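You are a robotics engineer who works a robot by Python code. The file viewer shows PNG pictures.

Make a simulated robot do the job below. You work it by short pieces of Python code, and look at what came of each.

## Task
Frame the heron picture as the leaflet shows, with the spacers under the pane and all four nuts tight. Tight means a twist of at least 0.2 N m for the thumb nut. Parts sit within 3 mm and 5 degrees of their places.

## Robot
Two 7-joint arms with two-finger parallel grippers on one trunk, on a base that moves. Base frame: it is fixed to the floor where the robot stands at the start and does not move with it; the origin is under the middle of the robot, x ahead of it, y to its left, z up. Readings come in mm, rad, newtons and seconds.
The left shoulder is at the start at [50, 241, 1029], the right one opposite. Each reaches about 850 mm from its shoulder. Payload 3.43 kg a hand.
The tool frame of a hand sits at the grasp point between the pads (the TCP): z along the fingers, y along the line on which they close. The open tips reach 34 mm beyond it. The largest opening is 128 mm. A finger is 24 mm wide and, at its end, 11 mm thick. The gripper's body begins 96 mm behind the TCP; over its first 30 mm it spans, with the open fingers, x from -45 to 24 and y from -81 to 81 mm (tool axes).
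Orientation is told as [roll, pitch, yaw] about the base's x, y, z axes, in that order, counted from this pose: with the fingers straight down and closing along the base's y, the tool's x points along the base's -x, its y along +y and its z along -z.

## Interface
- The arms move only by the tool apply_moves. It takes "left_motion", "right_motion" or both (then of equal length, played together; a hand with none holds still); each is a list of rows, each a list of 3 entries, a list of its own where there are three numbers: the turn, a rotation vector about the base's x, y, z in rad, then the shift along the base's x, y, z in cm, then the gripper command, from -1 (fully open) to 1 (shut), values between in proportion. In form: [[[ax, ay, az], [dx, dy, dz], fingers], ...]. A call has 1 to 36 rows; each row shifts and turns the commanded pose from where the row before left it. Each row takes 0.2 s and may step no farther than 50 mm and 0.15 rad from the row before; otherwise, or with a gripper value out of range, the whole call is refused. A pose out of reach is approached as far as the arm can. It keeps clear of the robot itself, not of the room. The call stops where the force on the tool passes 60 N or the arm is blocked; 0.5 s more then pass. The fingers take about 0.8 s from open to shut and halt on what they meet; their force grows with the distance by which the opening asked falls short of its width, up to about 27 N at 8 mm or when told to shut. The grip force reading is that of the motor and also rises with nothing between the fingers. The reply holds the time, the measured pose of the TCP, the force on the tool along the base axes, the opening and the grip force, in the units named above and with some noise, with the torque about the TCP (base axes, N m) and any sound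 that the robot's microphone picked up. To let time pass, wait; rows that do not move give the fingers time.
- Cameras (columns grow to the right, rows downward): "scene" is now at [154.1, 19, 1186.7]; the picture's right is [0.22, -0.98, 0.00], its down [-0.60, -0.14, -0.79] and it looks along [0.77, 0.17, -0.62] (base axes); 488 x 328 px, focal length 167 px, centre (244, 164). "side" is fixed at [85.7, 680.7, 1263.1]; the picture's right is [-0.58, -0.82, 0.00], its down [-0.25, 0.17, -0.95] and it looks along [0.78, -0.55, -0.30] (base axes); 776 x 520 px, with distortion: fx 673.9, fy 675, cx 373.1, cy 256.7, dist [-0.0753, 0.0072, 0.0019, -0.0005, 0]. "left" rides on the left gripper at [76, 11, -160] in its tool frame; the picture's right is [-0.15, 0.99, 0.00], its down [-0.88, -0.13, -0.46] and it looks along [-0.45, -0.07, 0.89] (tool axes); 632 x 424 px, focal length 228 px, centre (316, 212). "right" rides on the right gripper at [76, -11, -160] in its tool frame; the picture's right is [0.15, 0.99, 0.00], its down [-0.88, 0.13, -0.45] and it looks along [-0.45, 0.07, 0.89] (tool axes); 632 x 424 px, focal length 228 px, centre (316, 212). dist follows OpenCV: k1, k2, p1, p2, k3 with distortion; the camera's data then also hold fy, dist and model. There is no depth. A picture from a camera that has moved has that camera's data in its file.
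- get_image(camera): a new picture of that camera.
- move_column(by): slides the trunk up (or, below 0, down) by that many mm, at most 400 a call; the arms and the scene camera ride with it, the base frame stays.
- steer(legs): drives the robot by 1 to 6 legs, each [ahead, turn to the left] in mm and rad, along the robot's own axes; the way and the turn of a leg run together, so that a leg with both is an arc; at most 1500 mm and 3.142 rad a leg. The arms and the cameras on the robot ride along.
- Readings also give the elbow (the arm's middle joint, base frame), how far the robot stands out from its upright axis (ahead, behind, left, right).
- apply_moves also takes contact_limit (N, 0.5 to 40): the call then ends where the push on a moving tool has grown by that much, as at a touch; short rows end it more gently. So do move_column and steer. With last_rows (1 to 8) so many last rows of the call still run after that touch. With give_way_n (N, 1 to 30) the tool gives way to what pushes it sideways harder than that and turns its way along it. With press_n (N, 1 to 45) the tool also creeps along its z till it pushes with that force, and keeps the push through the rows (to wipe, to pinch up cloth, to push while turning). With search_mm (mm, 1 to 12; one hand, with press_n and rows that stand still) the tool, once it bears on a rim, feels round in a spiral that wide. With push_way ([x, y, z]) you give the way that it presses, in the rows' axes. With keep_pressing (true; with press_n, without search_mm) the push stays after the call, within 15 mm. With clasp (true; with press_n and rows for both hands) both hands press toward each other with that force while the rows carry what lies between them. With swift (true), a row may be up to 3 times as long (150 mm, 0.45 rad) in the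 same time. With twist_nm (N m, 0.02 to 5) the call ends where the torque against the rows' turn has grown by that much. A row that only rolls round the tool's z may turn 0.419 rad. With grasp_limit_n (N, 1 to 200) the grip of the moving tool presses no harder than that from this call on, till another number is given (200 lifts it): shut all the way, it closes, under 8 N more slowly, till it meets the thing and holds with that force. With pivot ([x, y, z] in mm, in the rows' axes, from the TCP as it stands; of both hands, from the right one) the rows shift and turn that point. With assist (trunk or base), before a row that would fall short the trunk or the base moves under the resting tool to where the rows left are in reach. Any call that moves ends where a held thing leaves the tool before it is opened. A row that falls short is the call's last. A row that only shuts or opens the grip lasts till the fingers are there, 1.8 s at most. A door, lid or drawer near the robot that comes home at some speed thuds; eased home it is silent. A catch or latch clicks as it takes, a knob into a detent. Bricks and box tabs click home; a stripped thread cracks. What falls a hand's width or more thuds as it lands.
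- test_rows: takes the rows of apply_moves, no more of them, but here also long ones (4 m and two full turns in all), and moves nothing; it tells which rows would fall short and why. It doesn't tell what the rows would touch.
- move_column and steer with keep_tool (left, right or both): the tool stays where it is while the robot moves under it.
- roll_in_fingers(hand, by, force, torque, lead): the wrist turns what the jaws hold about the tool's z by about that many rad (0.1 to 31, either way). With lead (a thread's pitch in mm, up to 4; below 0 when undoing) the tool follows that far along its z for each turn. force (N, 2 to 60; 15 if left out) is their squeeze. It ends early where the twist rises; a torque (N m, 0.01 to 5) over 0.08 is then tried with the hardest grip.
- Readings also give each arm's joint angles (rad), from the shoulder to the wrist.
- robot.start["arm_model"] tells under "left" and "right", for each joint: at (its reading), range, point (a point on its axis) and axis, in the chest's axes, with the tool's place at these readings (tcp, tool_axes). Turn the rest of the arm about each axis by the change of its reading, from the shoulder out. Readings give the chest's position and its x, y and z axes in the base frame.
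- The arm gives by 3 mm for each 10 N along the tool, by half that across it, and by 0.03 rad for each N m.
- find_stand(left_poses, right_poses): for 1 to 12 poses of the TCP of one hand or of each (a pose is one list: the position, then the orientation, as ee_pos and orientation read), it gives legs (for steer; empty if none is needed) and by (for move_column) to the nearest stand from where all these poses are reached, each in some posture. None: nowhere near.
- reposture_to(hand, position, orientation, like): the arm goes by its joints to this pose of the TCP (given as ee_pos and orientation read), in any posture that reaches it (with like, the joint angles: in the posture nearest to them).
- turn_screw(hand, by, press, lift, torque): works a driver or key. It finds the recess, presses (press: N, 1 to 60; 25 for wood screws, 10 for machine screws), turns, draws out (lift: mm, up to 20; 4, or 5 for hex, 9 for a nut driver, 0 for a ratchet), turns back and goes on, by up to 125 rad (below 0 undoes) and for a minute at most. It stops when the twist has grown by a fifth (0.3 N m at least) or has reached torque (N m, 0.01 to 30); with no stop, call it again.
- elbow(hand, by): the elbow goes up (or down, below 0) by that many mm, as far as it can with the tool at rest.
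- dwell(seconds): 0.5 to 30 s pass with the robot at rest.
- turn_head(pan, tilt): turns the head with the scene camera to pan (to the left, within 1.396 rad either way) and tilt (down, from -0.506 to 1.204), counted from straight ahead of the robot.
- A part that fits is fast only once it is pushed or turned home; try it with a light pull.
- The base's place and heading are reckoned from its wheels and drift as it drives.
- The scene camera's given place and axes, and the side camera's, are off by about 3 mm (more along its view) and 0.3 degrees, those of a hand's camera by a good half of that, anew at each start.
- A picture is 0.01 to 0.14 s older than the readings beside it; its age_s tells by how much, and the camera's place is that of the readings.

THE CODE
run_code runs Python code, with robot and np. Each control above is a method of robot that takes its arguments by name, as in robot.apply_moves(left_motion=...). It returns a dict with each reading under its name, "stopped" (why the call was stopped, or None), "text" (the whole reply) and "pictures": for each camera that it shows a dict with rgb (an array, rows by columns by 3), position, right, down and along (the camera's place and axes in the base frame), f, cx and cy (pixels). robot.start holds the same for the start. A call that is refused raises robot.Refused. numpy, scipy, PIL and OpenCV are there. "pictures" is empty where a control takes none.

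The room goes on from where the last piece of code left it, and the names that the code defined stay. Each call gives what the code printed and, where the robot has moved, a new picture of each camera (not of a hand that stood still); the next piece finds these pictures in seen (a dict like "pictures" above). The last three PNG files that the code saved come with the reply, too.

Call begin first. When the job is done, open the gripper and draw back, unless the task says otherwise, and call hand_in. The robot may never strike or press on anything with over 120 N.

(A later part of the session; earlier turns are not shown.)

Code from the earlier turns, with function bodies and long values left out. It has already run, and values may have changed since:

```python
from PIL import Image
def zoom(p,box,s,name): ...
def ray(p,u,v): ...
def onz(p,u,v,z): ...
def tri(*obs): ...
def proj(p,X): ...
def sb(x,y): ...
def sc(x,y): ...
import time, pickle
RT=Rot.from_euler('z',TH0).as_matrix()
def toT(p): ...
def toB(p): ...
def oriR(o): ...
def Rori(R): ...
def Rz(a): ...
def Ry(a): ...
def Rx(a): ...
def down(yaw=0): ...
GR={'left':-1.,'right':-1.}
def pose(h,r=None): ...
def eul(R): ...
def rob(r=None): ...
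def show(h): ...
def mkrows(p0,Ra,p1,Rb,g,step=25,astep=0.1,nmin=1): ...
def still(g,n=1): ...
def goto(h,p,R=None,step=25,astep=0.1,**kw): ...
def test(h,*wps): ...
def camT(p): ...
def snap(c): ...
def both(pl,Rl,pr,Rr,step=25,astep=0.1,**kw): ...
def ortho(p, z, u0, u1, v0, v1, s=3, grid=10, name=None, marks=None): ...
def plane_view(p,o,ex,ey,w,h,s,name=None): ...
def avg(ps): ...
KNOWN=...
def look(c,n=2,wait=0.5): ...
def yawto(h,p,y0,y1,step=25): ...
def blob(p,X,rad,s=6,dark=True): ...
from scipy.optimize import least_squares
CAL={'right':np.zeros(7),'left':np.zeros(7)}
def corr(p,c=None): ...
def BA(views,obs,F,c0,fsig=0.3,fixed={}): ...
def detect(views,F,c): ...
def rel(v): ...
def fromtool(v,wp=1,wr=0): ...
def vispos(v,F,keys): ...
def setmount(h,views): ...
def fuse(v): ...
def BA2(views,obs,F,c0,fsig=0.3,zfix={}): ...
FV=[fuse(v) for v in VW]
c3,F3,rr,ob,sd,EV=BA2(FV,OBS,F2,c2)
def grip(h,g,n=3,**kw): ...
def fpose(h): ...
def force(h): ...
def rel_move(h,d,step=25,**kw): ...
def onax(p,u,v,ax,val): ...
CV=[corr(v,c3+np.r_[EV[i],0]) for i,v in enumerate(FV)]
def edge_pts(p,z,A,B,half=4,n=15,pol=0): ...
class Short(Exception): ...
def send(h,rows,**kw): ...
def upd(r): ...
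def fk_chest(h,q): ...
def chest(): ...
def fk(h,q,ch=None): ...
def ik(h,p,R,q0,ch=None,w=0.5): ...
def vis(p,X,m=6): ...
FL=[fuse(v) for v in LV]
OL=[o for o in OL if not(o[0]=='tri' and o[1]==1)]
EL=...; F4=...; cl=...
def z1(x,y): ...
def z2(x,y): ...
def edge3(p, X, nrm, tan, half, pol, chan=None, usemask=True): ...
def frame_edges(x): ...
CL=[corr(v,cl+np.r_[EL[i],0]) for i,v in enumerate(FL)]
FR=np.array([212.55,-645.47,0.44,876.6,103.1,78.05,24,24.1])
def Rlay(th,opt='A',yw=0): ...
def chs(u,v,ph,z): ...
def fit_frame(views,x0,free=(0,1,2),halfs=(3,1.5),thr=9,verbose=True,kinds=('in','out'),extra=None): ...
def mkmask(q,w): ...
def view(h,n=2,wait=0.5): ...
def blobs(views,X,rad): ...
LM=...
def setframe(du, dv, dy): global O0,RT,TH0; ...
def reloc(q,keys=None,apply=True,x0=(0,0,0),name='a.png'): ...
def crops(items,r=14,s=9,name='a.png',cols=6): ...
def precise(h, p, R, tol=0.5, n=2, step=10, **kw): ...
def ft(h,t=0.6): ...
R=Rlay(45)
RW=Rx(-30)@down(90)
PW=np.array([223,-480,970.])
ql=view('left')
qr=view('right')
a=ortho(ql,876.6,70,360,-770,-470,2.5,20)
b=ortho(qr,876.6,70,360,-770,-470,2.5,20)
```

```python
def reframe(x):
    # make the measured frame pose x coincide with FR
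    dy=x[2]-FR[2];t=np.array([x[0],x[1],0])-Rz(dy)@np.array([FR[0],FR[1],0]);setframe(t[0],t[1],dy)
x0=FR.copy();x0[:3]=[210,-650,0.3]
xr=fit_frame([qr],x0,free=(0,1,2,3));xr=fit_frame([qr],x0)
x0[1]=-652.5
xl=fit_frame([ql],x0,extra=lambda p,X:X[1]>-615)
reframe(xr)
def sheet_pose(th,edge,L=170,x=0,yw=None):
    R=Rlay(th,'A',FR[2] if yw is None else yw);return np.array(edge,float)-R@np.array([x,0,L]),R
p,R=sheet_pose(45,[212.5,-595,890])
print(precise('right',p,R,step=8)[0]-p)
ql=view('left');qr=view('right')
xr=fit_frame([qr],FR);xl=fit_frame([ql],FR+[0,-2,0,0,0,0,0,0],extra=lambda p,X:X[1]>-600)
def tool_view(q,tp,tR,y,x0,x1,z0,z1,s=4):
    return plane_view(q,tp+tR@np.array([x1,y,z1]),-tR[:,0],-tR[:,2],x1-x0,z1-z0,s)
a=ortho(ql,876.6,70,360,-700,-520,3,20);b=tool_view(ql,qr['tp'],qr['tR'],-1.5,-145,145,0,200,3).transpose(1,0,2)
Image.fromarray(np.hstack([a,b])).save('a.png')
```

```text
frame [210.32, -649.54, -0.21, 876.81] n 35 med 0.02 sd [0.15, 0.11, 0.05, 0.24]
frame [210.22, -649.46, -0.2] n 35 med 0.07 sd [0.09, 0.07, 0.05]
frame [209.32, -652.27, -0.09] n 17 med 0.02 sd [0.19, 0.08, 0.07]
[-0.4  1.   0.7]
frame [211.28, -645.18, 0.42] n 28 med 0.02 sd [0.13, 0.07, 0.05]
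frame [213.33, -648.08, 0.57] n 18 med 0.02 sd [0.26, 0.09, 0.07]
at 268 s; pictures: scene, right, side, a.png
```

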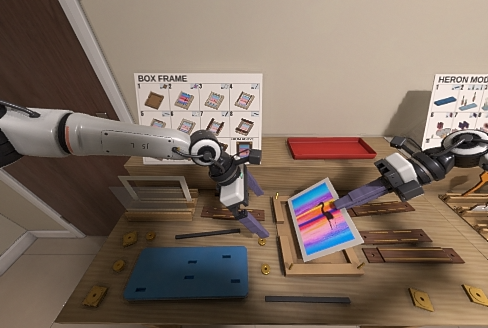

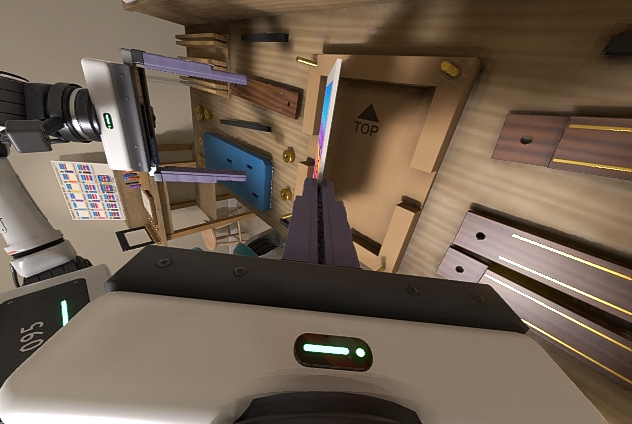

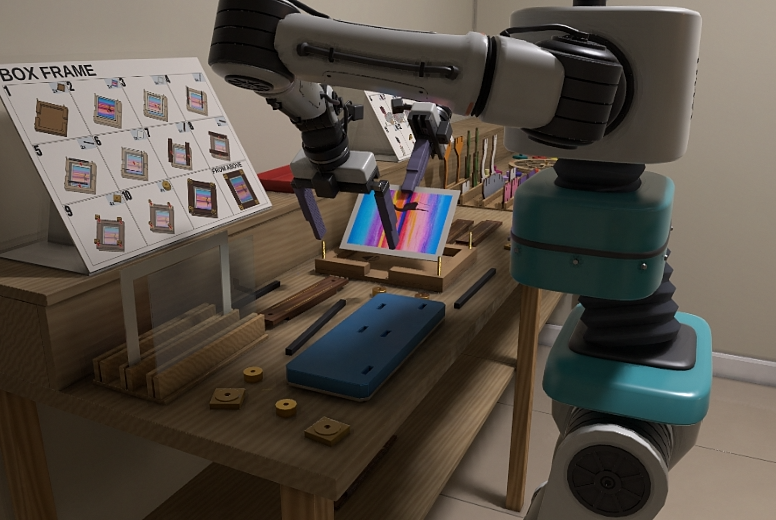

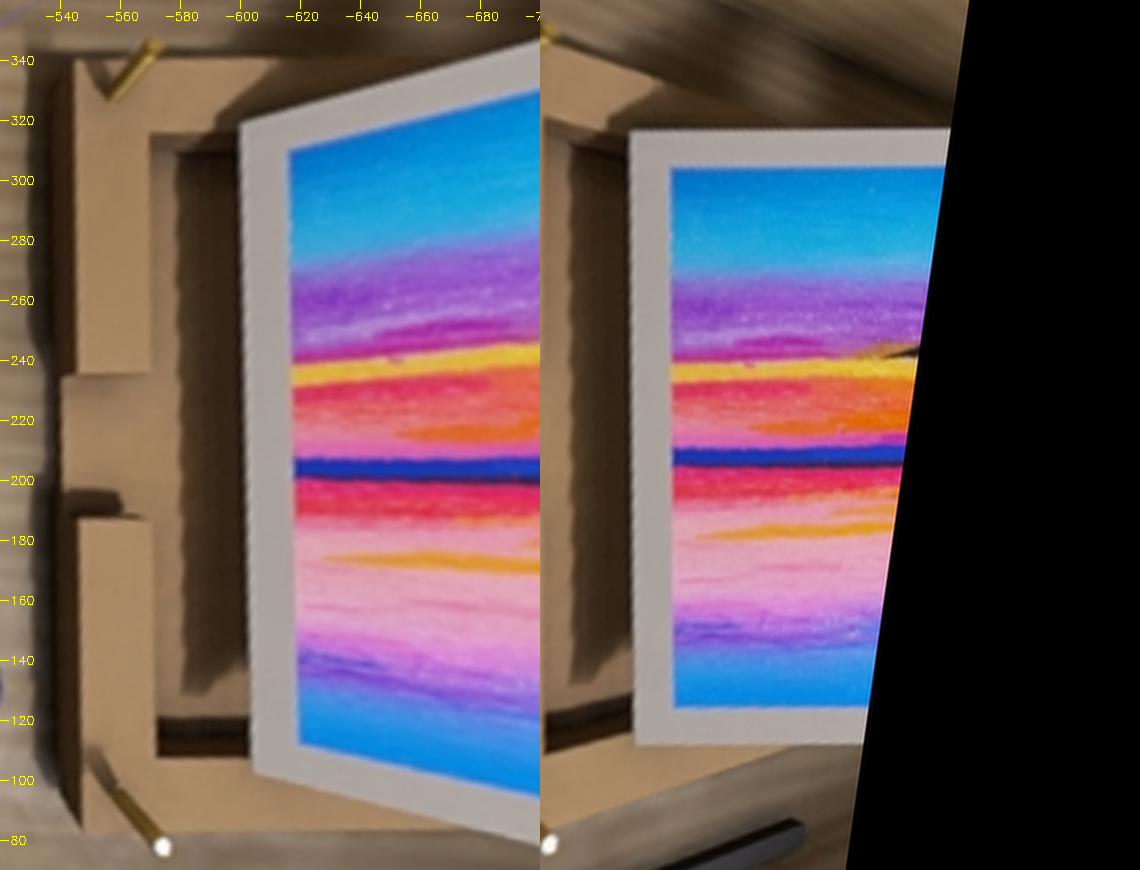

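```python
def edge_obs(p,x,half=2.5,thr=9):
    out=[]
    for j,(X,n,t,k) in enumerate(frame_edges(x)):
        vd=p['position']-X
        if -(vd@n)/vd[2]<0.12: continue
        e=edge3(p,X,n,t,half,1)
        if e and e[1]>thr: out.append((j,e[0]))
    return out
allv=FV+FL;nR=len(FV);allc=CV+CL
ks=sorted(set(F3)|set(F4));X0={k:F3.get(k,F4.get(k)) for k in ks}
PO=[(ks.index(k),i,uv) for k,i,uv,a in [o for o in detect(FV,F3,c3)[0] if (o[0]!='tri' and 20<o[3]<52) or (o[0]=='tri' and 310<o[3]<360)]]+[(ks.index(k),i+nR,uv) for k,i,uv,a in OL if k not in('LA1',)]
EO=[edge_obs(p,FR) for p in allc]
nv=len(allv);nk=len(ks)
byv=[[o for o in PO if o[1]==i] for i in range(nv)]
def resJ(x):
    cr,cl_=x[:7],x[7:14];fr=FR+x[14:22];X=x[22:22+3*nk].reshape(nk,3);e=x[22+3*nk:].reshape(nv,6)
    E=frame_edges(fr);EX=np.array([a[0] for a in E]);EN=np.array([a[1] for a in E]);r=[]
    for i,v in enumerate(allv):
        q=corr(v,(cr if i<nR else cl_)+np.r_[e[i],0])
        if byv[i]: r.append(((proj(q,X[[o[0] for o in byv[i]]])-np.array([o[2] for o in byv[i]]))/0.2).ravel())
        if EO[i]:
            js=[o[0] for o in EO[i]];uv=np.array([o[1] for o in EO[i]])
            d=((uv[:,0]-q['cx'])/q['f'])[:,None]*q['right']+((uv[:,1]-q['cy'])/q['f'])[:,None]*q['down']+q['along']
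            Pt=q['position']+d*((fr[3]-q['position'][2])/d[:,2])[:,None]
            r.append(((Pt-EX[js])*EN[js]).sum(1)/0.5)
    for c in(cr,cl_): r+=[c[:3]/2.5,c[3:6]/3,[c[6]/FS]]
    r+=[e[:,:3].ravel()/0.45,e[:,3:].ravel()/0.8]
    return np.concatenate(r)
for FS in(0.3,10):
  t0=time.time();s=least_squares(resJ,np.r_[c3,cl,np.zeros(8),np.ravel([X0[k] for k in ks]),EV.ravel(),EL.ravel()],loss='soft_l1',max_nfev=25,x_scale=1.0)
  with np.printoptions(precision=2):
    print(time.time()-t0,s.cost,s.x[:7],s.x[7:14],FR+s.x[14:22]);e=s.x[22+3*nk:].reshape(nv,6);print(e[:nR].std(0),e[nR:].std(0))
    print({k:s.x[22+3*i:25+3*i].round(1).tolist() for i,k in enumerate(ks)})
  if FS==0.3: sJ=s
```

```text
20.48809814453125 71.22193423003412 [-0.56 -0.49 -3.79  0.52 -2.61  0.28 -0.01] [ 0.15  1.43  3.12  1.64 -2.09  2.44 -0.01] [ 212.6  -645.48    0.45  877.64  103.12   78.01   23.94   24.09]
[0.29 0.34 0.28 0.42 0.29 0.61] [0.28 0.23 0.38 0.21 0.31 0.33]
{'LA1': [285.4, -805.7, 856.9], 'LA2': [310.4, -1034.1, 856.5], 'LB1': [114.2, -826.2, 856.5], 'LB2': [113.2, -1055.8, 856.6], 'N1': [180.6, -491.8, 859.8], 'N2': [103.3, -495.2, 859.8], 'P1': [38.2, -868.7, 859.5], 'SA1': [189.9, -812.3, 863.7], 'SA2': [196.0, -991.6, 864.0], 'SB1': [269.4, -487.5, 863.2], 'SB2': [280.8, -307.7, 863.4], 'tri': [279.4, -645.1, 860.1]}
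23.83432960510254 71.19492703651945 [-0.56 -0.48 -3.72  0.57 -2.61  0.29 -0.26] [ 0.15  1.45  3.22  1.7  -2.08  2.43 -0.37] [ 212.6  -645.48    0.45  877.64  103.11   78.     23.94   24.09]
[0.29 0.34 0.28 0.43 0.29 0.61] [0.28 0.23 0.38 0.21 0.3  0.34]
{'LA1': [285.4, -805.7, 856.9], 'LA2': [310.4, -1034.1, 856.5], 'LB1': [114.2, -826.2, 856.5], 'LB2': [113.2, -1055.8, 856.6], 'N1': [180.6, -491.8, 859.8], 'N2': [103.3, -495.2, 859.8], 'P1': [38.2, -868.7, 859.5], 'SA1': [189.9, -812.3, 863.7], 'SA2': [196.0, -991.6, 864.0], 'SB1': [269.4, -487.5, 863.2], 'SB2': [280.8, -307.7, 863.4], 'tri': [279.4, -645.1, 860.1]}
at 268 s; pictures: none, as the robot has not moved
```

```python
CAL['right']=sJ.x[:7].copy();CAL['left']=sJ.x[7:14].copy();FR=FR+sJ.x[14:22]
FJ={k:sJ.x[22+3*i:25+3*i] for i,k in enumerate(ks)}
for k in LM: LM[k]=((FJ[k] if k in FJ else LM[k][0]+[0,0,0.9]),LM[k][1])
ZT=849.8;ZF=859.9;ZW=877.7;TIP=34.3
def sheet_meas(ql,tp,tR,L=170,hl=101.5,y=-1.5,pol=1,half=4,zs=None):
    ex,ey,ez=tR.T;o=tp+y*ey;out={}
    def hit(uv):
        a,d=ray(ql,*uv);Pt=a+d*((o-a)@ey)/(d@ey);return (Pt-tp)@ex,(Pt-tp)@ez
    for nm,pts,n,t in(('x+',[o+hl*ex+z*ez for z in (zs if zs is not None else np.arange(L-70,L-3,6))],-ex,ez),('x-',[o-hl*ex+z*ez for z in (zs if zs is not None else np.arange(L-70,L-3,6))],ex,ez),('far',[o+x*ex+L*ez for x in np.arange(-95,96,10)],-ez,ex)):
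        es=[edge3(ql,X,n,t,half,pol) for X in pts];h=np.array([hit(e[0]) for e in es if e and e[1]>4])
        if nm=='far': k=np.polyfit(h[:,0],h[:,1],1);out[nm]=(np.median(h[:,1]),np.degrees(k[0]),len(h))
        else: k=np.polyfit(h[:,1],h[:,0],1);out[nm]=(np.polyval(k,L-10),np.degrees(k[0]),len(h))
    return out
def cmp_sheet(L=170,y=-1.5,lim=-600,**kw):
    global ql,qr,xl,xr
    ql=view('left');qr=view('right')
    xr=fit_frame([qr],FR);xl=fit_frame([ql],FR+[0,-1.5,0,0,0,0,0,0],extra=lambda p,X:X[1]>lim)
    m=sheet_meas(ql,qr['tp'],qr['tR'],L,y=y,**kw);print({k:np.round(v,2).tolist() for k,v in m.items()})
    cs=[qr['tp']+qr['tR']@np.array([m[k][0],y,m['far'][0]]) for k in('x+','x-')]
    loc=[Rz(-xl[2])@(c-np.array([xl[0],xl[1],0])) for c in cs]
    print('corners in frame coords',loc,'centre a',round((loc[0][0]+loc[1][0])/2,2),'len',round(loc[0][0]-loc[1][0],2));return loc
loc=cmp_sheet()
a=ortho(ql,ZW,70,360,-700,-520,3,20);Image.fromarray(a).save('a.png')
```

```text
frame [211.6, -646.08, 0.43] n 28 med 0.02 sd [0.12, 0.07, 0.05]
frame [212.16, -647.52, 0.49] n 18 med 0.0 sd [0.42, 0.08, 0.07]
{'x+': [101.02, -0.21, 12.0], 'x-': [-103.21, -0.2, 12.0], 'far': [169.9, 0.37, 20.0]}
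corners in frame coords [array([101.3,  54. , 891.2]), array([-102.9,   53.4,  890.6])] centre a -0.77 len 204.23
at 269 s; pictures: scene, side, a.png
```

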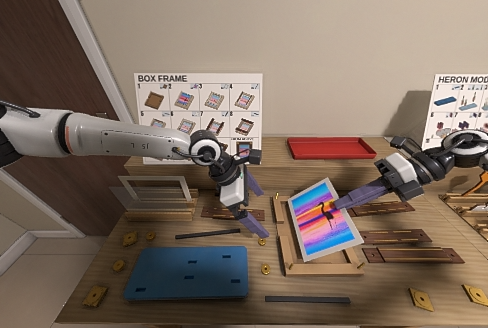

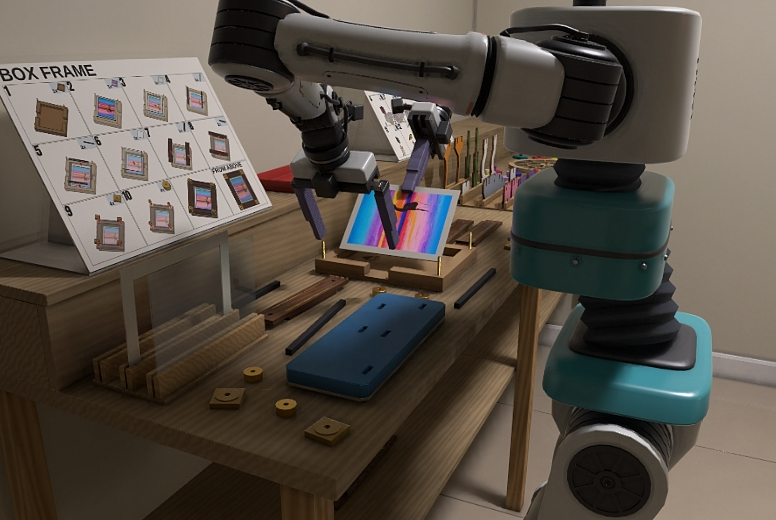

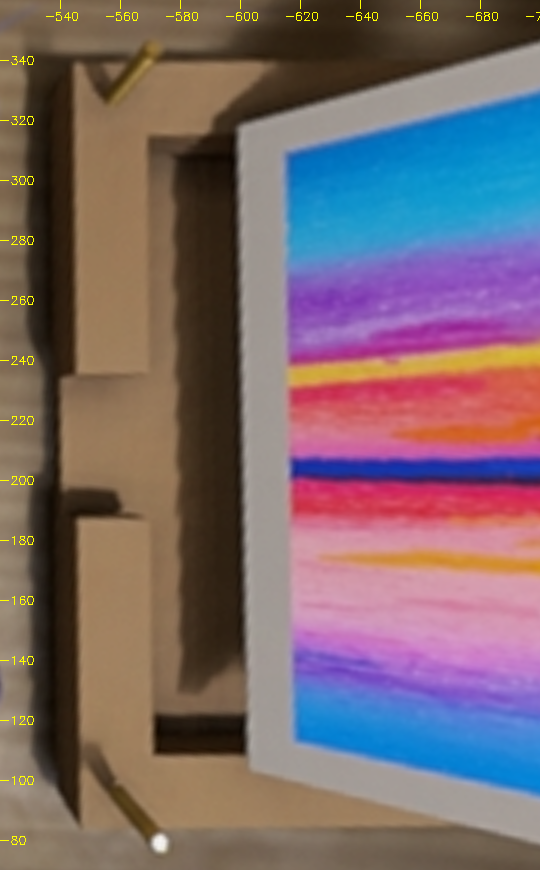

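```python
def edge_move(h,L,d,dth=0,dyaw=0,droll=0,n=None,step=2,astep=0.03,x=0,g=None,**kw):
    # shift the sheet's far edge by d and turn about it
    p0,Ra=pose(h);piv=Ra@np.array([x,0,L])
    rv=Rz(FR[2])@np.radians([dth,droll,dyaw]);d=np.array(d,float)
    n=n or max(1,int(np.ceil(np.linalg.norm(d)/step)),int(np.ceil(np.linalg.norm(rv)/astep)))
    rows=[[(RT@rv/n).tolist(),(RT@d/n/10).tolist(),GR[h]] for i in range(n)]
    return send(h,rows,pivot=(RT@piv).tolist(),**kw)
def edge_at(L=170):
    p,R,_=fpose('right');return p+R@np.array([0,0,L]),eul(R)
edge_move('right',170,[0.8,10,-7],droll=0.15,dyaw=0.15,step=4)
loc=cmp_sheet(lim=-590);print(edge_at(),ft('right'))
```

```text
frame [212.31, -646.4, 0.47] n 26 med 0.01 sd [0.13, 0.08, 0.06]
frame [212.09, -647.53, 0.49] n 16 med 0.01 sd [0.32, 0.08, 0.07]
{'x+': [100.48, -0.3, 12.0], 'x-': [-103.95, -0.13, 12.0], 'far': [170.2, 0.34, 20.0]}
corners in frame coords [array([102.4,  64.8, 884.4]), array([-102.1,   64.1,  883.5])] centre a 0.14 len 204.42
(array([ 213.4, -584.2,  883. ]), array([ -44.6,    0.2, -179.3])) ([0.01, -0.09, -0.43], [-0.02, 0.01, 0.02], 2.1, 26.6)
at 273 s; pictures: scene, right, side
```

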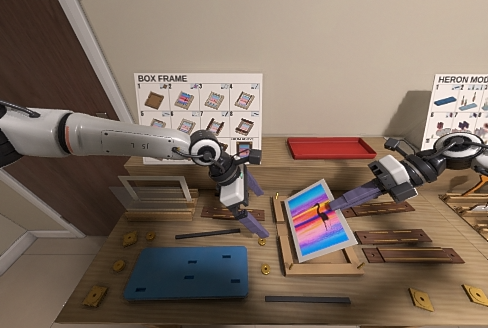

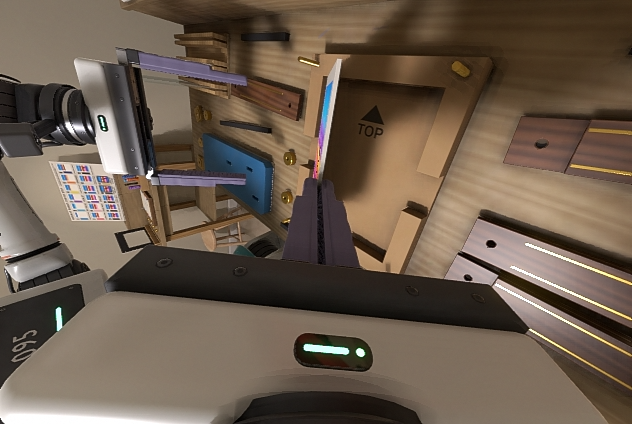

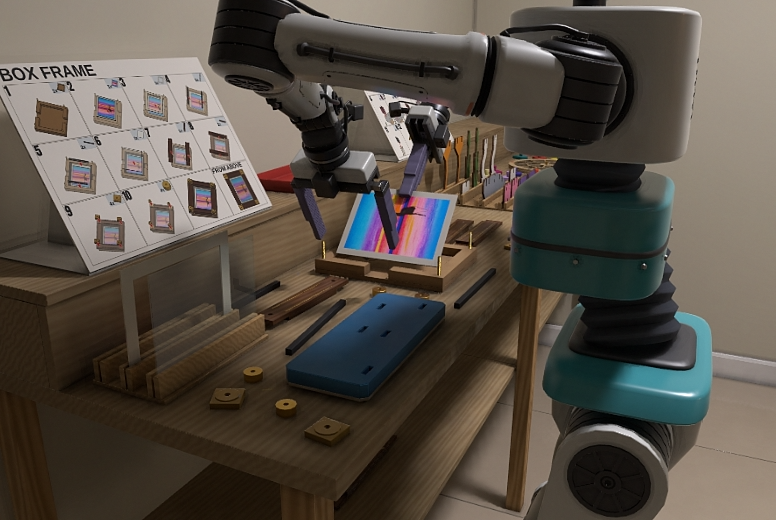

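```python
edge_move('right',170,[0,0,-2],droll=0.2,dyaw=-0.2)
edge_move('right',170,[0,0,-17],step=1,contact_limit=1.3)
print(edge_at(),ft('right'))
loc=cmp_sheet(lim=-590,zs=np.arange(100,140,5))
a=ortho(ql,ZW,70,360,-700,-520,3,20);Image.fromarray(a).save('a.png')
```

```text
(array([ 212.2, -583. ,  865.9]), array([ -44.6,   -0.5, -179.8])) ([-0.02, -0.33, -0.86], [-0.02, 0.02, 0.0], 2.1, 27.2)
frame [211.01, -645.63, 0.51] n 23 med 0.1 sd [0.13, 0.11, 0.07]
frame [212.15, -647.49, 0.48] n 18 med 0.02 sd [0.34, 0.09, 0.07]
{'x+': [100.82, -0.1, 8.0], 'x-': [-102.62, 0.12, 8.0], 'far': [170.3, 0.13, 20.0]}
corners in frame coords [array([101.6,  65.2, 866.1]), array([-101.9,   66.1,  867.5])] centre a -0.14 len 203.43
at 279 s; pictures: scene, right, side, a.png
```

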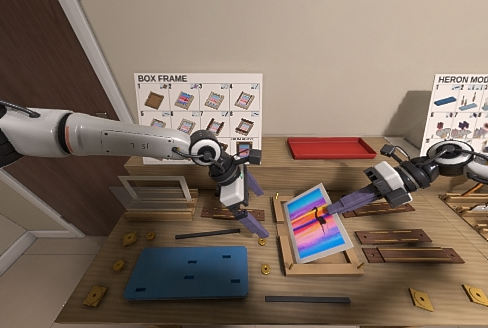

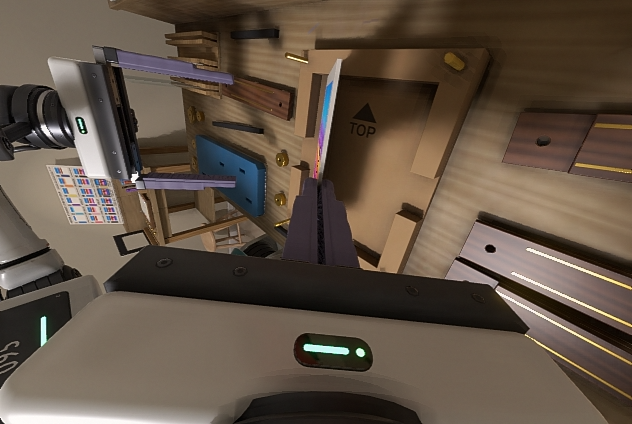

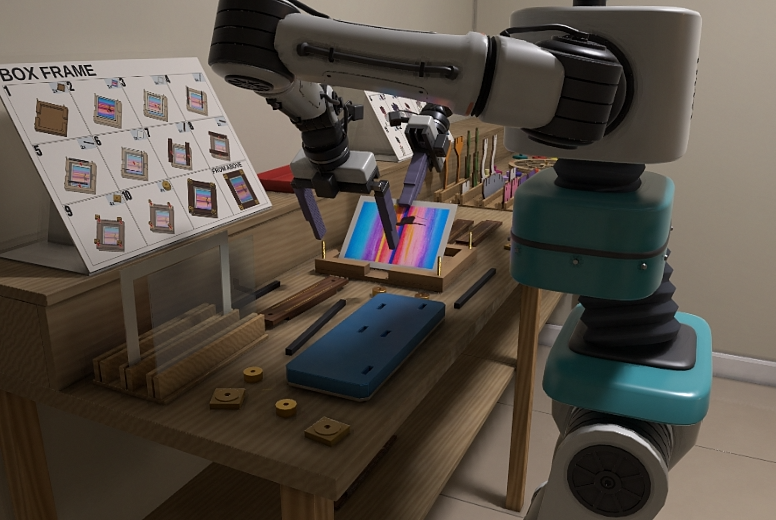

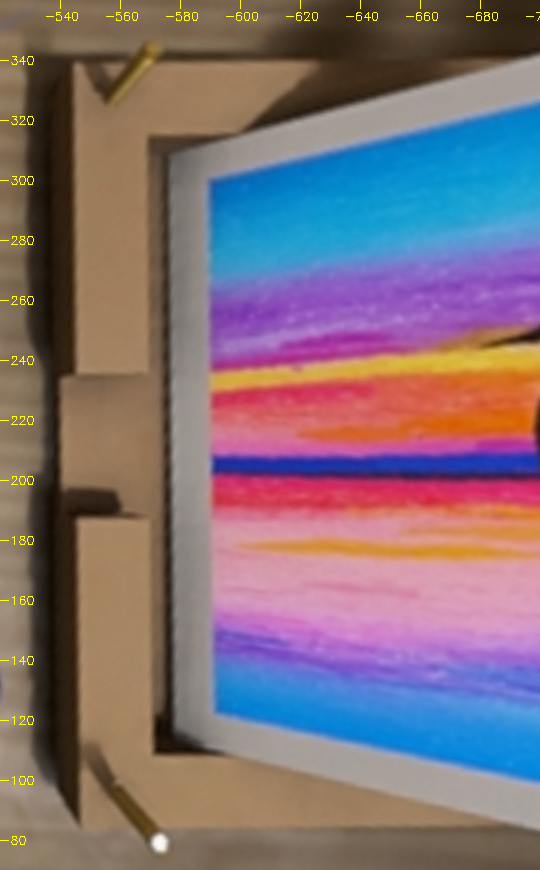

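```python
def intool(q,u,v,ax,val):
    o,d=ray(q,u,v);o=q['tR'].T@(o-q['tp']);d=q['tR'].T@d;return o+d*(val-o[ax])/d[ax]
for uv in[(148,245),(496,279),(104,286),(529,330)]: print(uv,intool(qr,*uv,0,24),intool(qr,*uv,2,-96))
edge_move('right',170,[0,4,0],dth=18.6,droll=-0.35,astep=0.02,contact_limit=2)
print(edge_at(),ft('right'));show('right')
loc=cmp_sheet(lim=-590,zs=np.arange(70,120,5))
robot.turn_head(pan=-0.6,tilt=0.75)
hs=snap('scene');zoom(hs,(120,60,400,260),4.5,'a.png');
```

```text
(148, 245) [ 24.  -62.5 -97.9] [ 22.4 -64.  -96. ]
(496, 279) [ 24.   67.  -94.1] [ 25.5  64.8 -96. ]
(104, 286) [  24.   -62.  -116.7] [ -0.3 -84.7 -96. ]
(529, 330) [  24.    60.8 -116.6] [ -0.2  94.  -96. ]
(array([ 212.5, -579.6,  864.8]), array([ -63.2,    0. , -179.5])) ([0.1, 0.78, -1.18], [-0.04, -0.05, 0.01], 2.1, 27.4)
right p [ 213.2 -731.5  942.1] e [ -63.3    0.  -179.6] F [ 0.1  0.2 -1.5] T [-0.04, -0.05, 0.01] open 2.1 gf 27.4 q [1.433, 1.246, -1.951, 1.414, -0.314, 1.218, -0.41] elb [ -44.3 -966.1 1192.4]
frame [211.17, -645.29, 0.65] n 31 med 0.13 sd [0.11, 0.13, 0.09]
frame [212.28, -647.54, 0.48] n 17 med 0.01 sd [0.25, 0.08, 0.07]
{'x+': [101.67, -0.21, 10.0], 'x-': [-102.96, -0.38, 10.0], 'far': [170.05, 0.28, 20.0]}
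corners in frame coords [array([102.5,  68.6, 866.2]), array([-102.1,   68.7,  866.1])] centre a 0.18 len 204.64
at 286 s; pictures: scene, right, side, a.png
```

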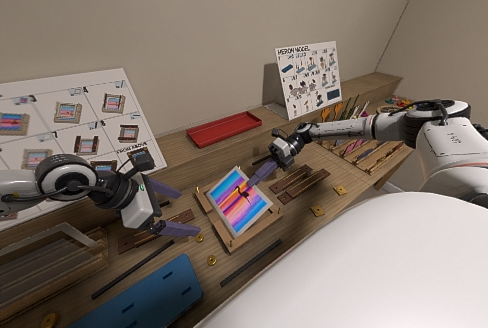

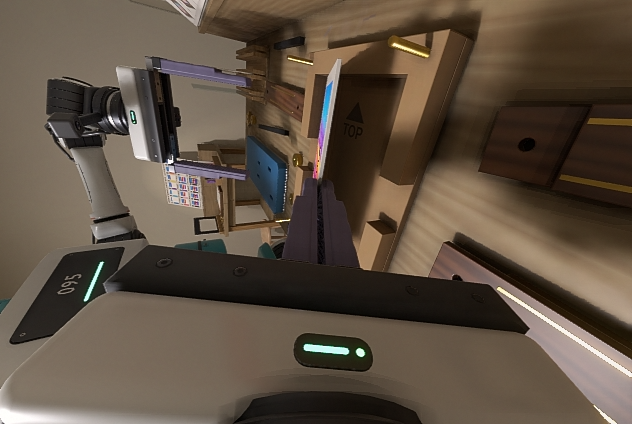

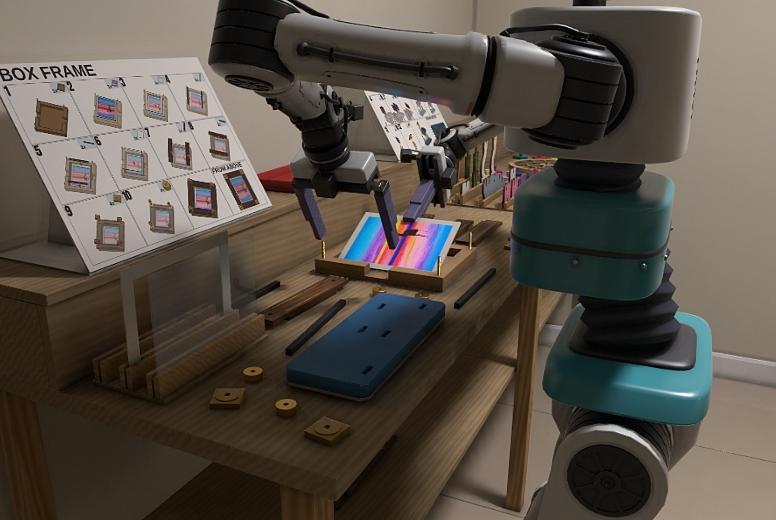

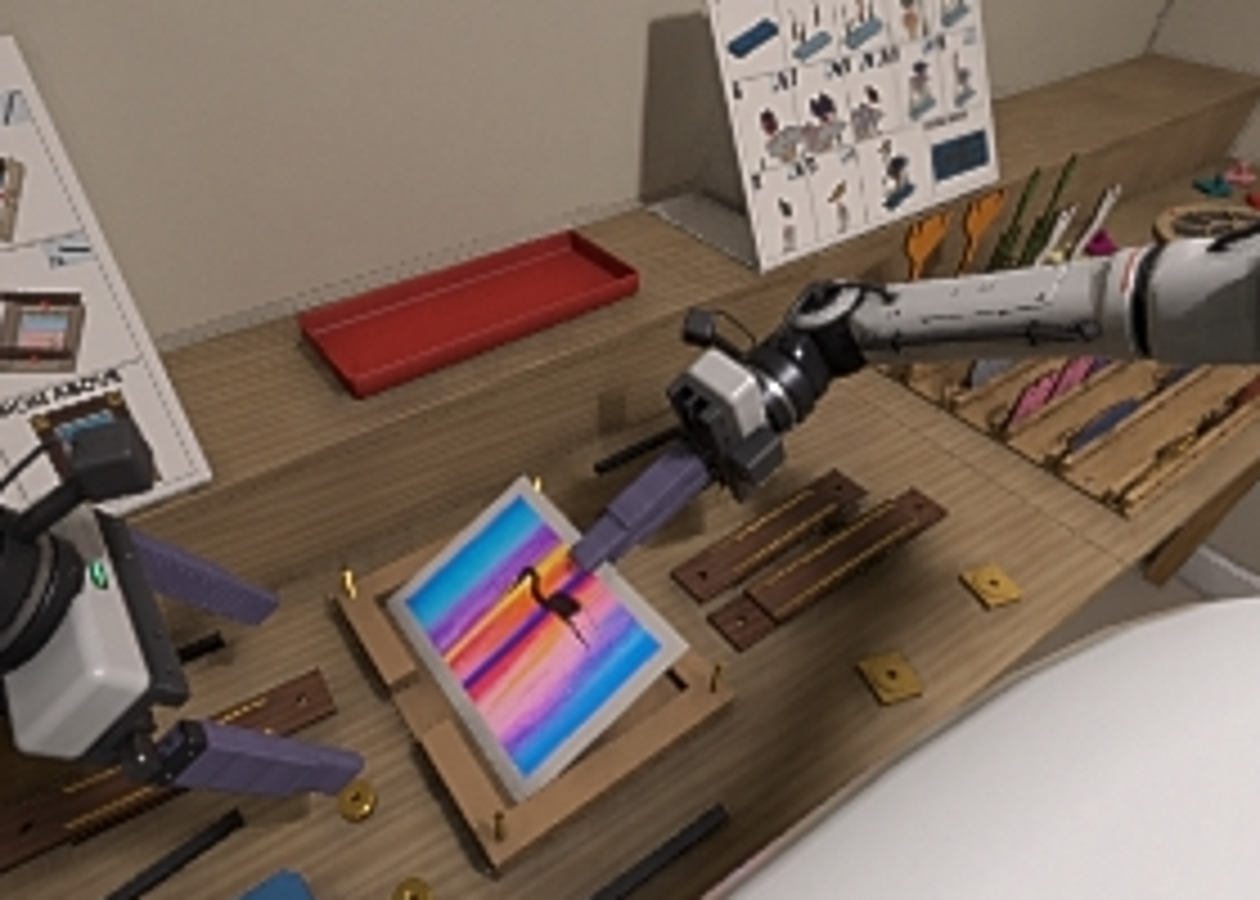

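```python
edge_move('right',170,[0,4,0],dth=7.7,astep=0.015,contact_limit=2)
print(edge_at(),ft('right'))
edge_move('right',170,[0,9,0],step=0.5,contact_limit=1.2)
print(edge_at(),ft('right'))
edge_move('right',170,[0,-1.0,0])
edge_move('right',170,[0,0,-6],step=0.5,contact_limit=0.8)
print(edge_at(),ft('right'))
loc=cmp_sheet(lim=-580,zs=np.arange(50,100,5))
a=ortho(ql,ZW,70,360,-760,-520,3,20);Image.fromarray(a).save('a.png')
```

```text
(array([ 214. , -577.3,  865. ]), array([ -71. ,    0.2, -179.5])) ([0.52, -0.07, -0.81], [-0.05, -0.03, 0.05], 2.1, 27.1)
>> stopped in row 18 (right hand): the force on the tool changed by as much as was asked; the commanded pose now lies on the row's line, as far along as the tool got
(array([ 213.3, -570.8,  863.9]), array([ -70.9,    0.3, -179.6])) ([-0.15, -0.7, -0.4], [-0.05, -0.03, -0.07], 2.1, 26.9)
>> stopped in row 9 (right hand): the force on the tool changed by as much as was asked; the commanded pose now lies on the row's line, as far along as the tool got
(array([ 213.4, -571.9,  862.1]), array([ -71.1,    0.2, -179.4])) ([0.06, 0.0, 0.05], [0.05, 0.07, 0.03], 2.1, 27.2)
frame [211.95, -645.32, 0.79] n 26 med 0.19 sd [0.12, 0.23, 0.13]
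frame [212.13, -647.48, 0.48] n 16 med 0.0 sd [0.66, 0.09, 0.07]
{'x+': [101.31, -0.11, 10.0], 'x-': [-103.74, -0.24, 10.0], 'far': [166.45, -0.1, 18.0]}
corners in frame coords [array([103.3,  73. , 865. ]), array([-101.8,   72.6,  864.3])] centre a 0.75 len 205.05
at 299 s; pictures: scene, right, side, a.png
```

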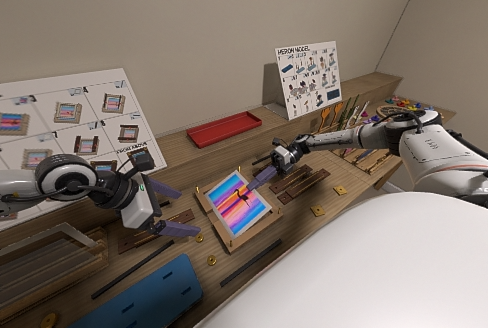

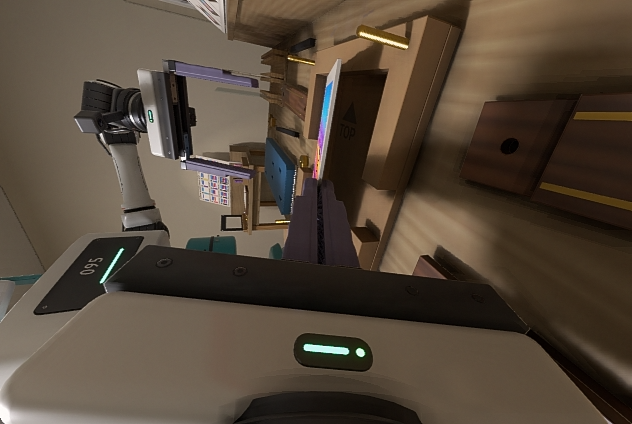

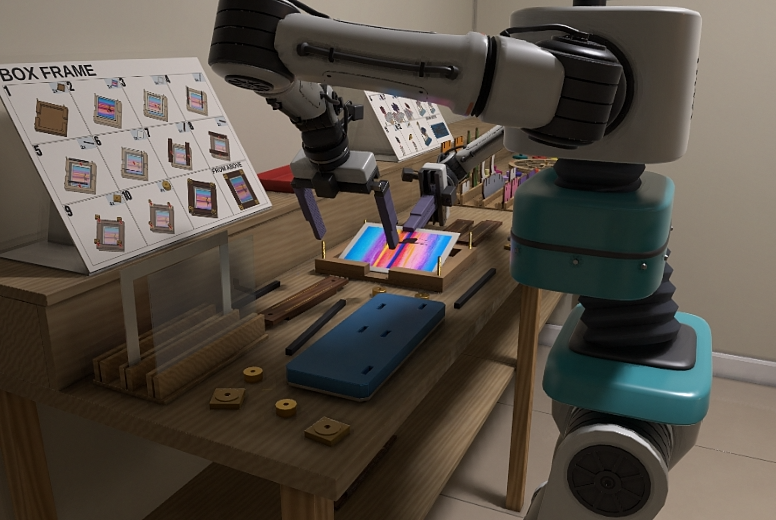

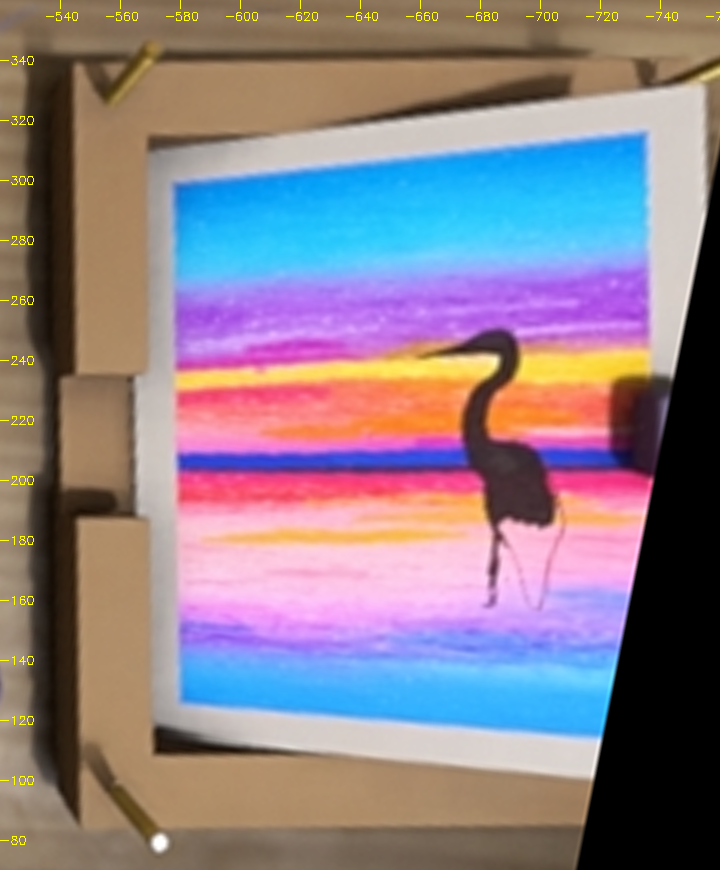

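```python
def gw(w): return float(np.clip(1-w/64,-1,1))
def letdown(th,W,t,wend,push=1.5,h0=0):
    th=np.radians(th);rows=[];prev=0;ws=np.linspace(t+5,wend,max(2,int((wend-t-5)/4.5)+1))
    for i,w in enumerate(ws):
        d=(w-t)/2;ph=np.arcsin((W*np.sin(th)-d*np.cos(th))/W)
        c=d*np.sin(th)-W*(np.cos(ph)-np.cos(th))+push*(i+1)/len(ws)
        rows.append([[0,0,0],(RT@Rz(FR[2])@np.array([0,c-prev,0])/10).tolist(),gw(w)]);prev=c
        rows.append([[0,0,0],[0,0,0],gw(w)])
    GR['right']=gw(wend);print('shift',prev)
    return send('right',rows)
letdown(19,153,3,64)
print(edge_at(),ft('right'))
ql=view('left');a=ortho(ql,ZW,70,360,-760,-520,3,20);Image.fromarray(a).save('a.png')
```

```text
shift 4.538545219147077
(array([ 212.5, -566.8,  861.4]), array([ -70.9,    0. , -179.5])) ([0.07, -0.44, -0.1], [0.02, -0.03, -0.02], 63.6, 0.2)
at 307 s; pictures: scene, right, side, a.png
```

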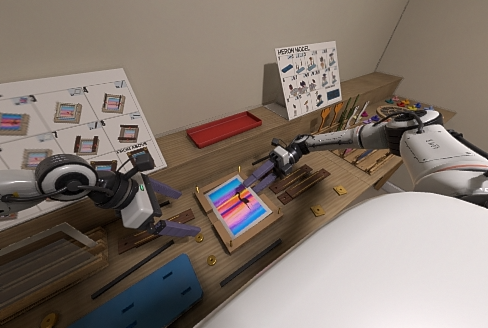

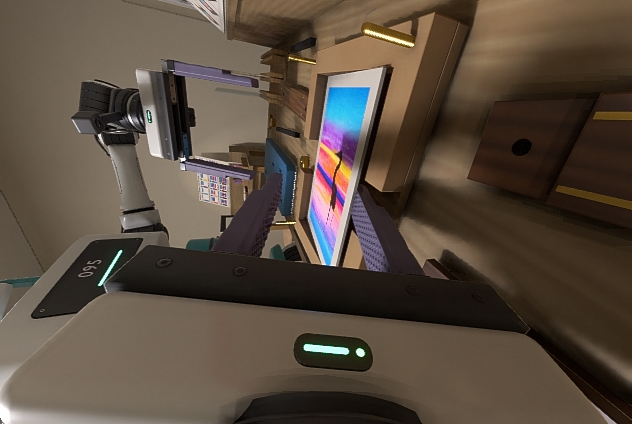

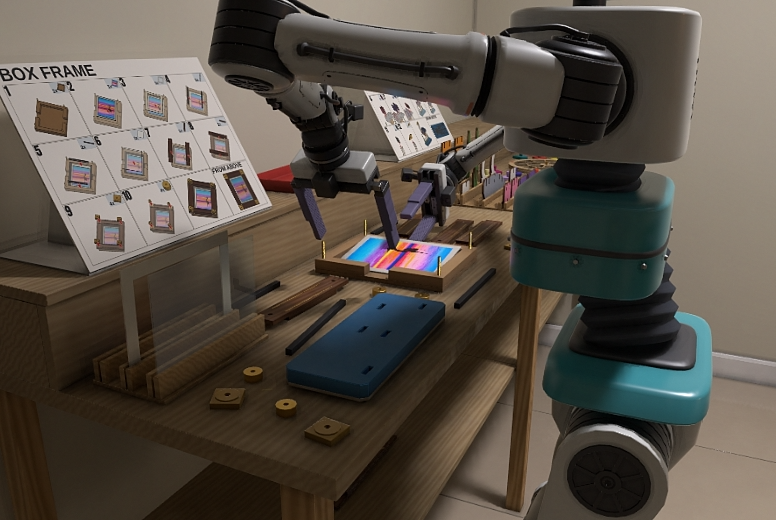

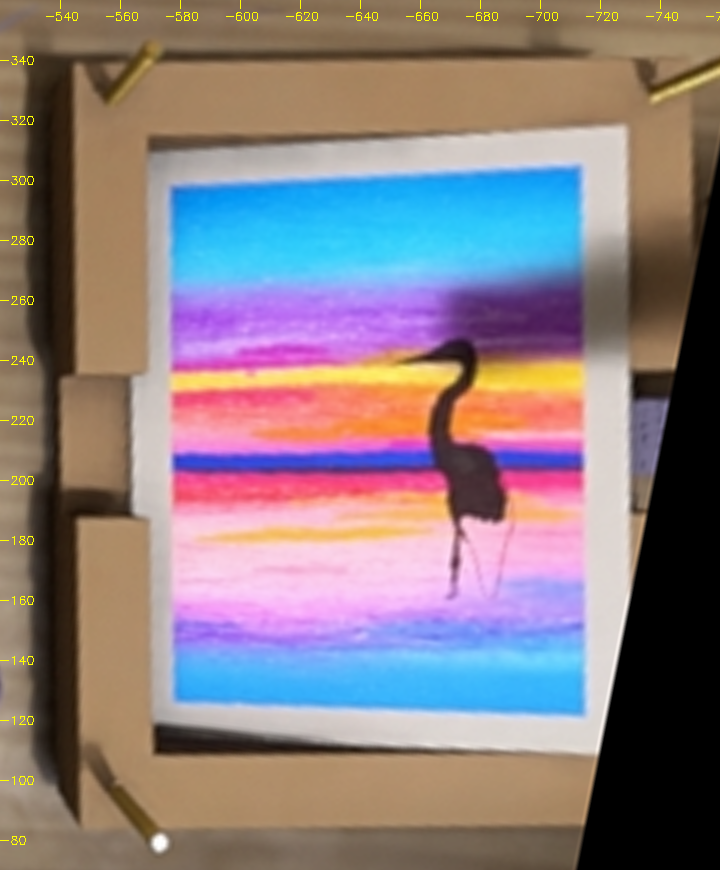

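```python
rel_move('right',[0,0,-8],step=0.5,contact_limit=1.5)
print(edge_at(),ft('right'))
ql=view('left');qr=view('right');a=ortho(ql,ZW,70,360,-760,-520,3,20)
b=np.array(zoom(qr,(270,10,490,280),870/270,'b.png'))[:870]
Image.fromarray(np.hstack([a,b[:a.shape[0]]])).save('b.png')
```

```text
>> stopped in row 11 (right hand): the force on the tool changed by as much as was asked; the commanded pose now lies on the row's line, as far along as the tool got
(array([ 212.7, -566.2,  858.3]), array([ -71. ,    0. , -179.5])) ([0.29, -0.16, 0.67], [0.0, 0.01, 0.0], 63.9, 0.1)
at 312 s; pictures: scene, right, side, b.png
```

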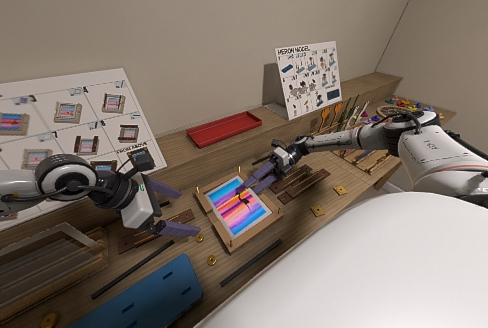

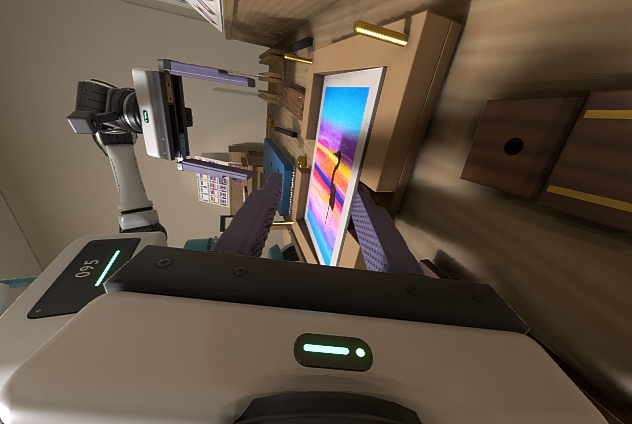

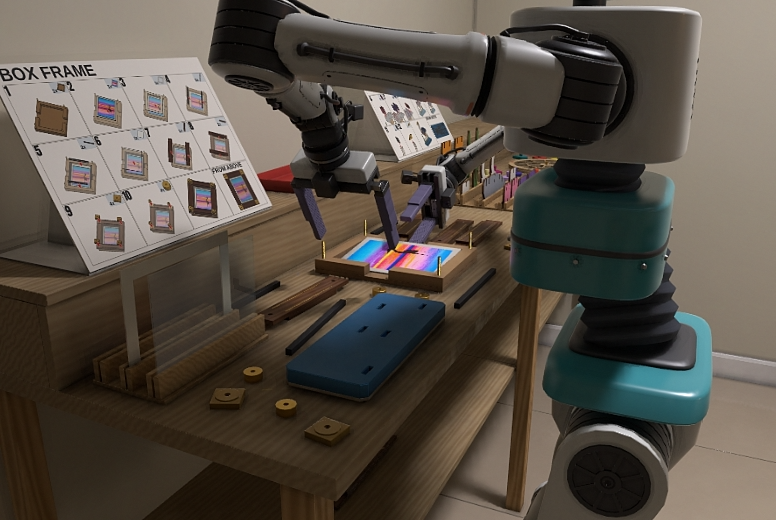

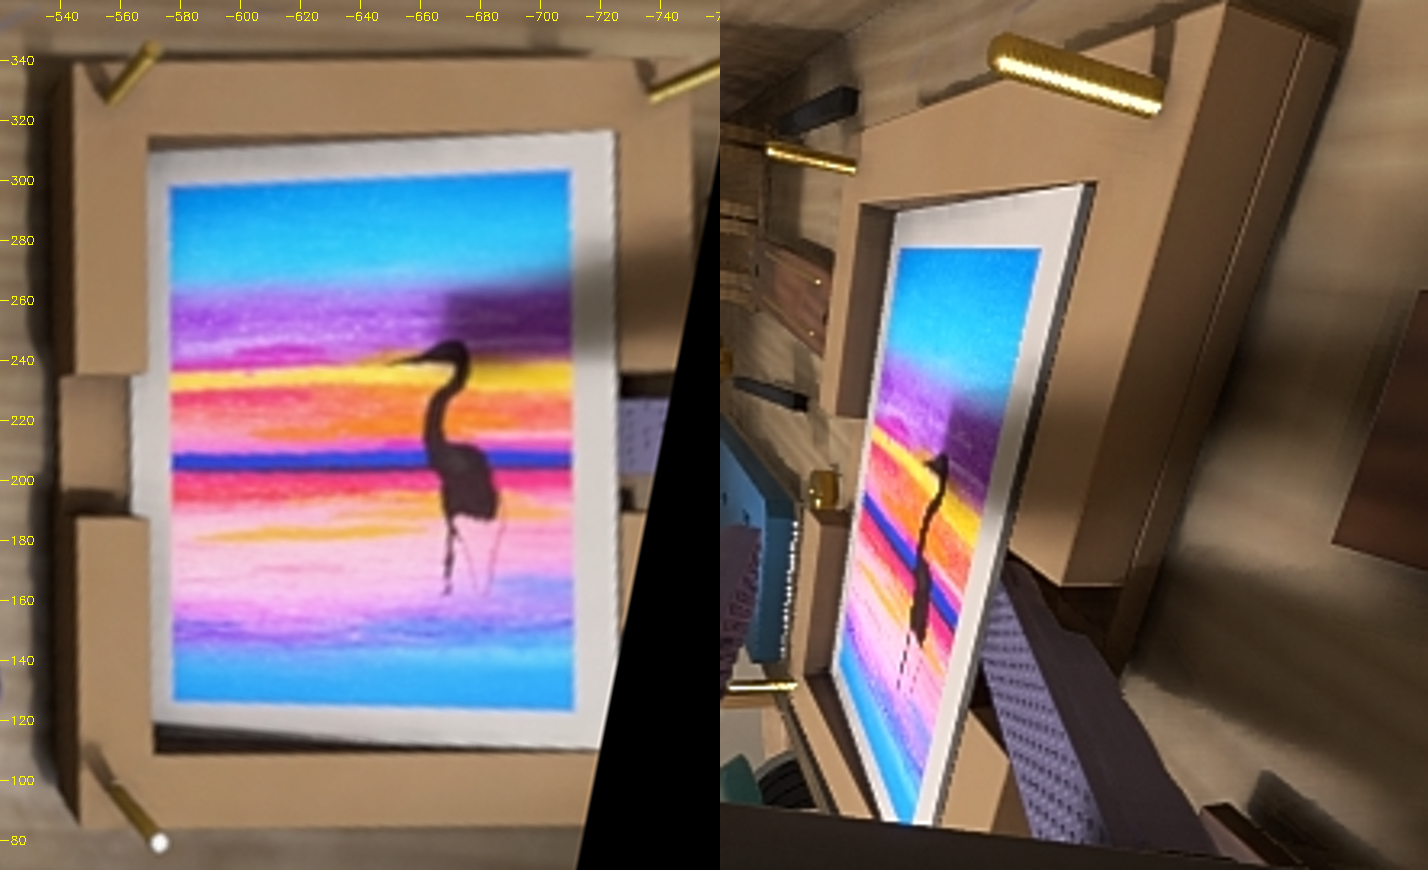

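```python
rel_move('right',[0,0,0.6])
grip('left',1,1)
goto('left',[212,-540,990],down(90),step=15,astep=0.08)
goto('left',[212,-590,945],down(90),step=10)
print(precise('left',np.array([212,-590,910]),down(90),step=8)[0])
rel_move('left',[0,0,-14],step=0.7,contact_limit=1.5)
print(fpose('left')[0],ft('left'))
r=send('left',still(1,5),press_n=3,keep_pressing=True)
print(pose('left')[0],ft('left'),ft('right'))
```

```text
[ 212.6 -590.1  910.7]
>> stopped in row 13 (left hand): the force on the tool changed by as much as was asked; the commanded pose now lies on the row's line, as far along as the tool got
[ 211.4 -589.9  902.2] ([-0.24, 0.25, 0.14], [-0.01, -0.0, -0.01], 0.1, 21.5)
>> left_still pressing with: 3
>> left_still pressing with: 3
>> left_still pressing with: 3
[ 211.4 -590.4  901.6] ([-0.29, 0.33, 2.94], [-0.04, 0.0, 0.0], 0.1, 21.2) ([0.38, -0.12, -0.57], [-0.01, -0.0, 0.0], 64.0, 0.3)
at 328 s; pictures: scene, left, side
```

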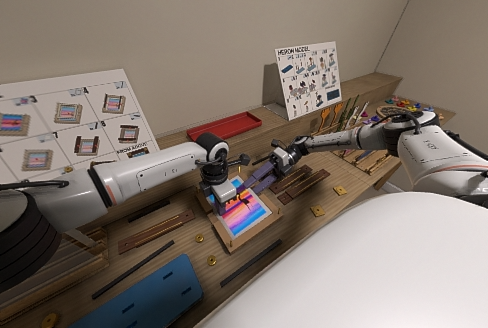

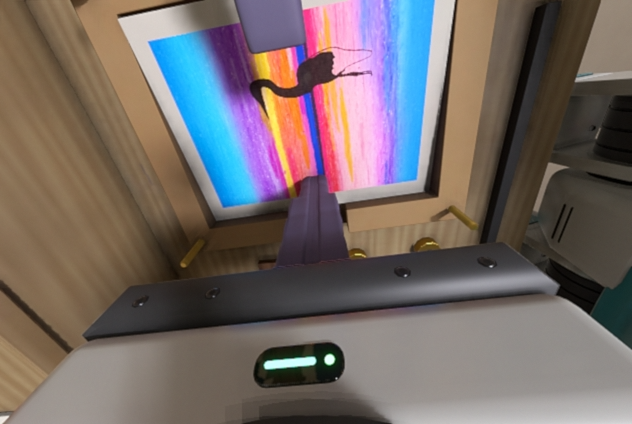

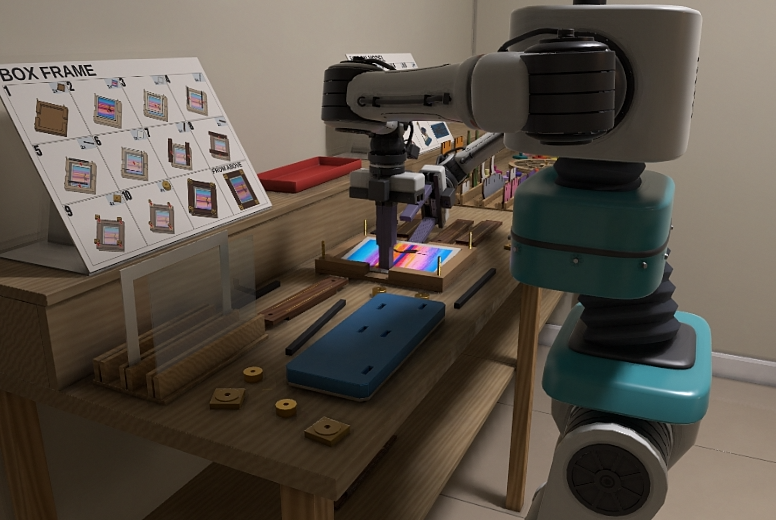

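```python
KNOWN|={'left_still pressing with','right_still pressing with'}
rel_move('right',[0,-14,0],step=1.5)
print(ft('right'),ft('left'),pose('left')[0]);q1=view('right')
rel_move('right',[0,-14,0],step=1.5)
print(ft('right'),ft('left'),pose('left')[0]);q2=view('right')
a=np.array(zoom(q1,(270,10,490,280),3,'b.png'));b=np.array(zoom(q2,(270,10,490,280),3,'b.png'))
Image.fromarray(np.hstack([a,b])).save('b.png')
```

```text
([0.35, 0.14, -0.73], [0.0, 0.01, -0.05], 63.9, 0.5) ([0.16, 0.23, 2.26], [-0.02, 0.0, 0.01], 0.1, 21.5) [ 210.9 -589.7  899.1]
([0.25, -0.38, 0.18], [0.01, -0.02, -0.01], 63.9, 0.0) ([0.22, -0.08, 2.69], [-0.06, -0.02, -0.01], 0.1, 21.1) [ 211.4 -588.5  898.5]
at 336 s; pictures: scene, right, left, side, b.png
```

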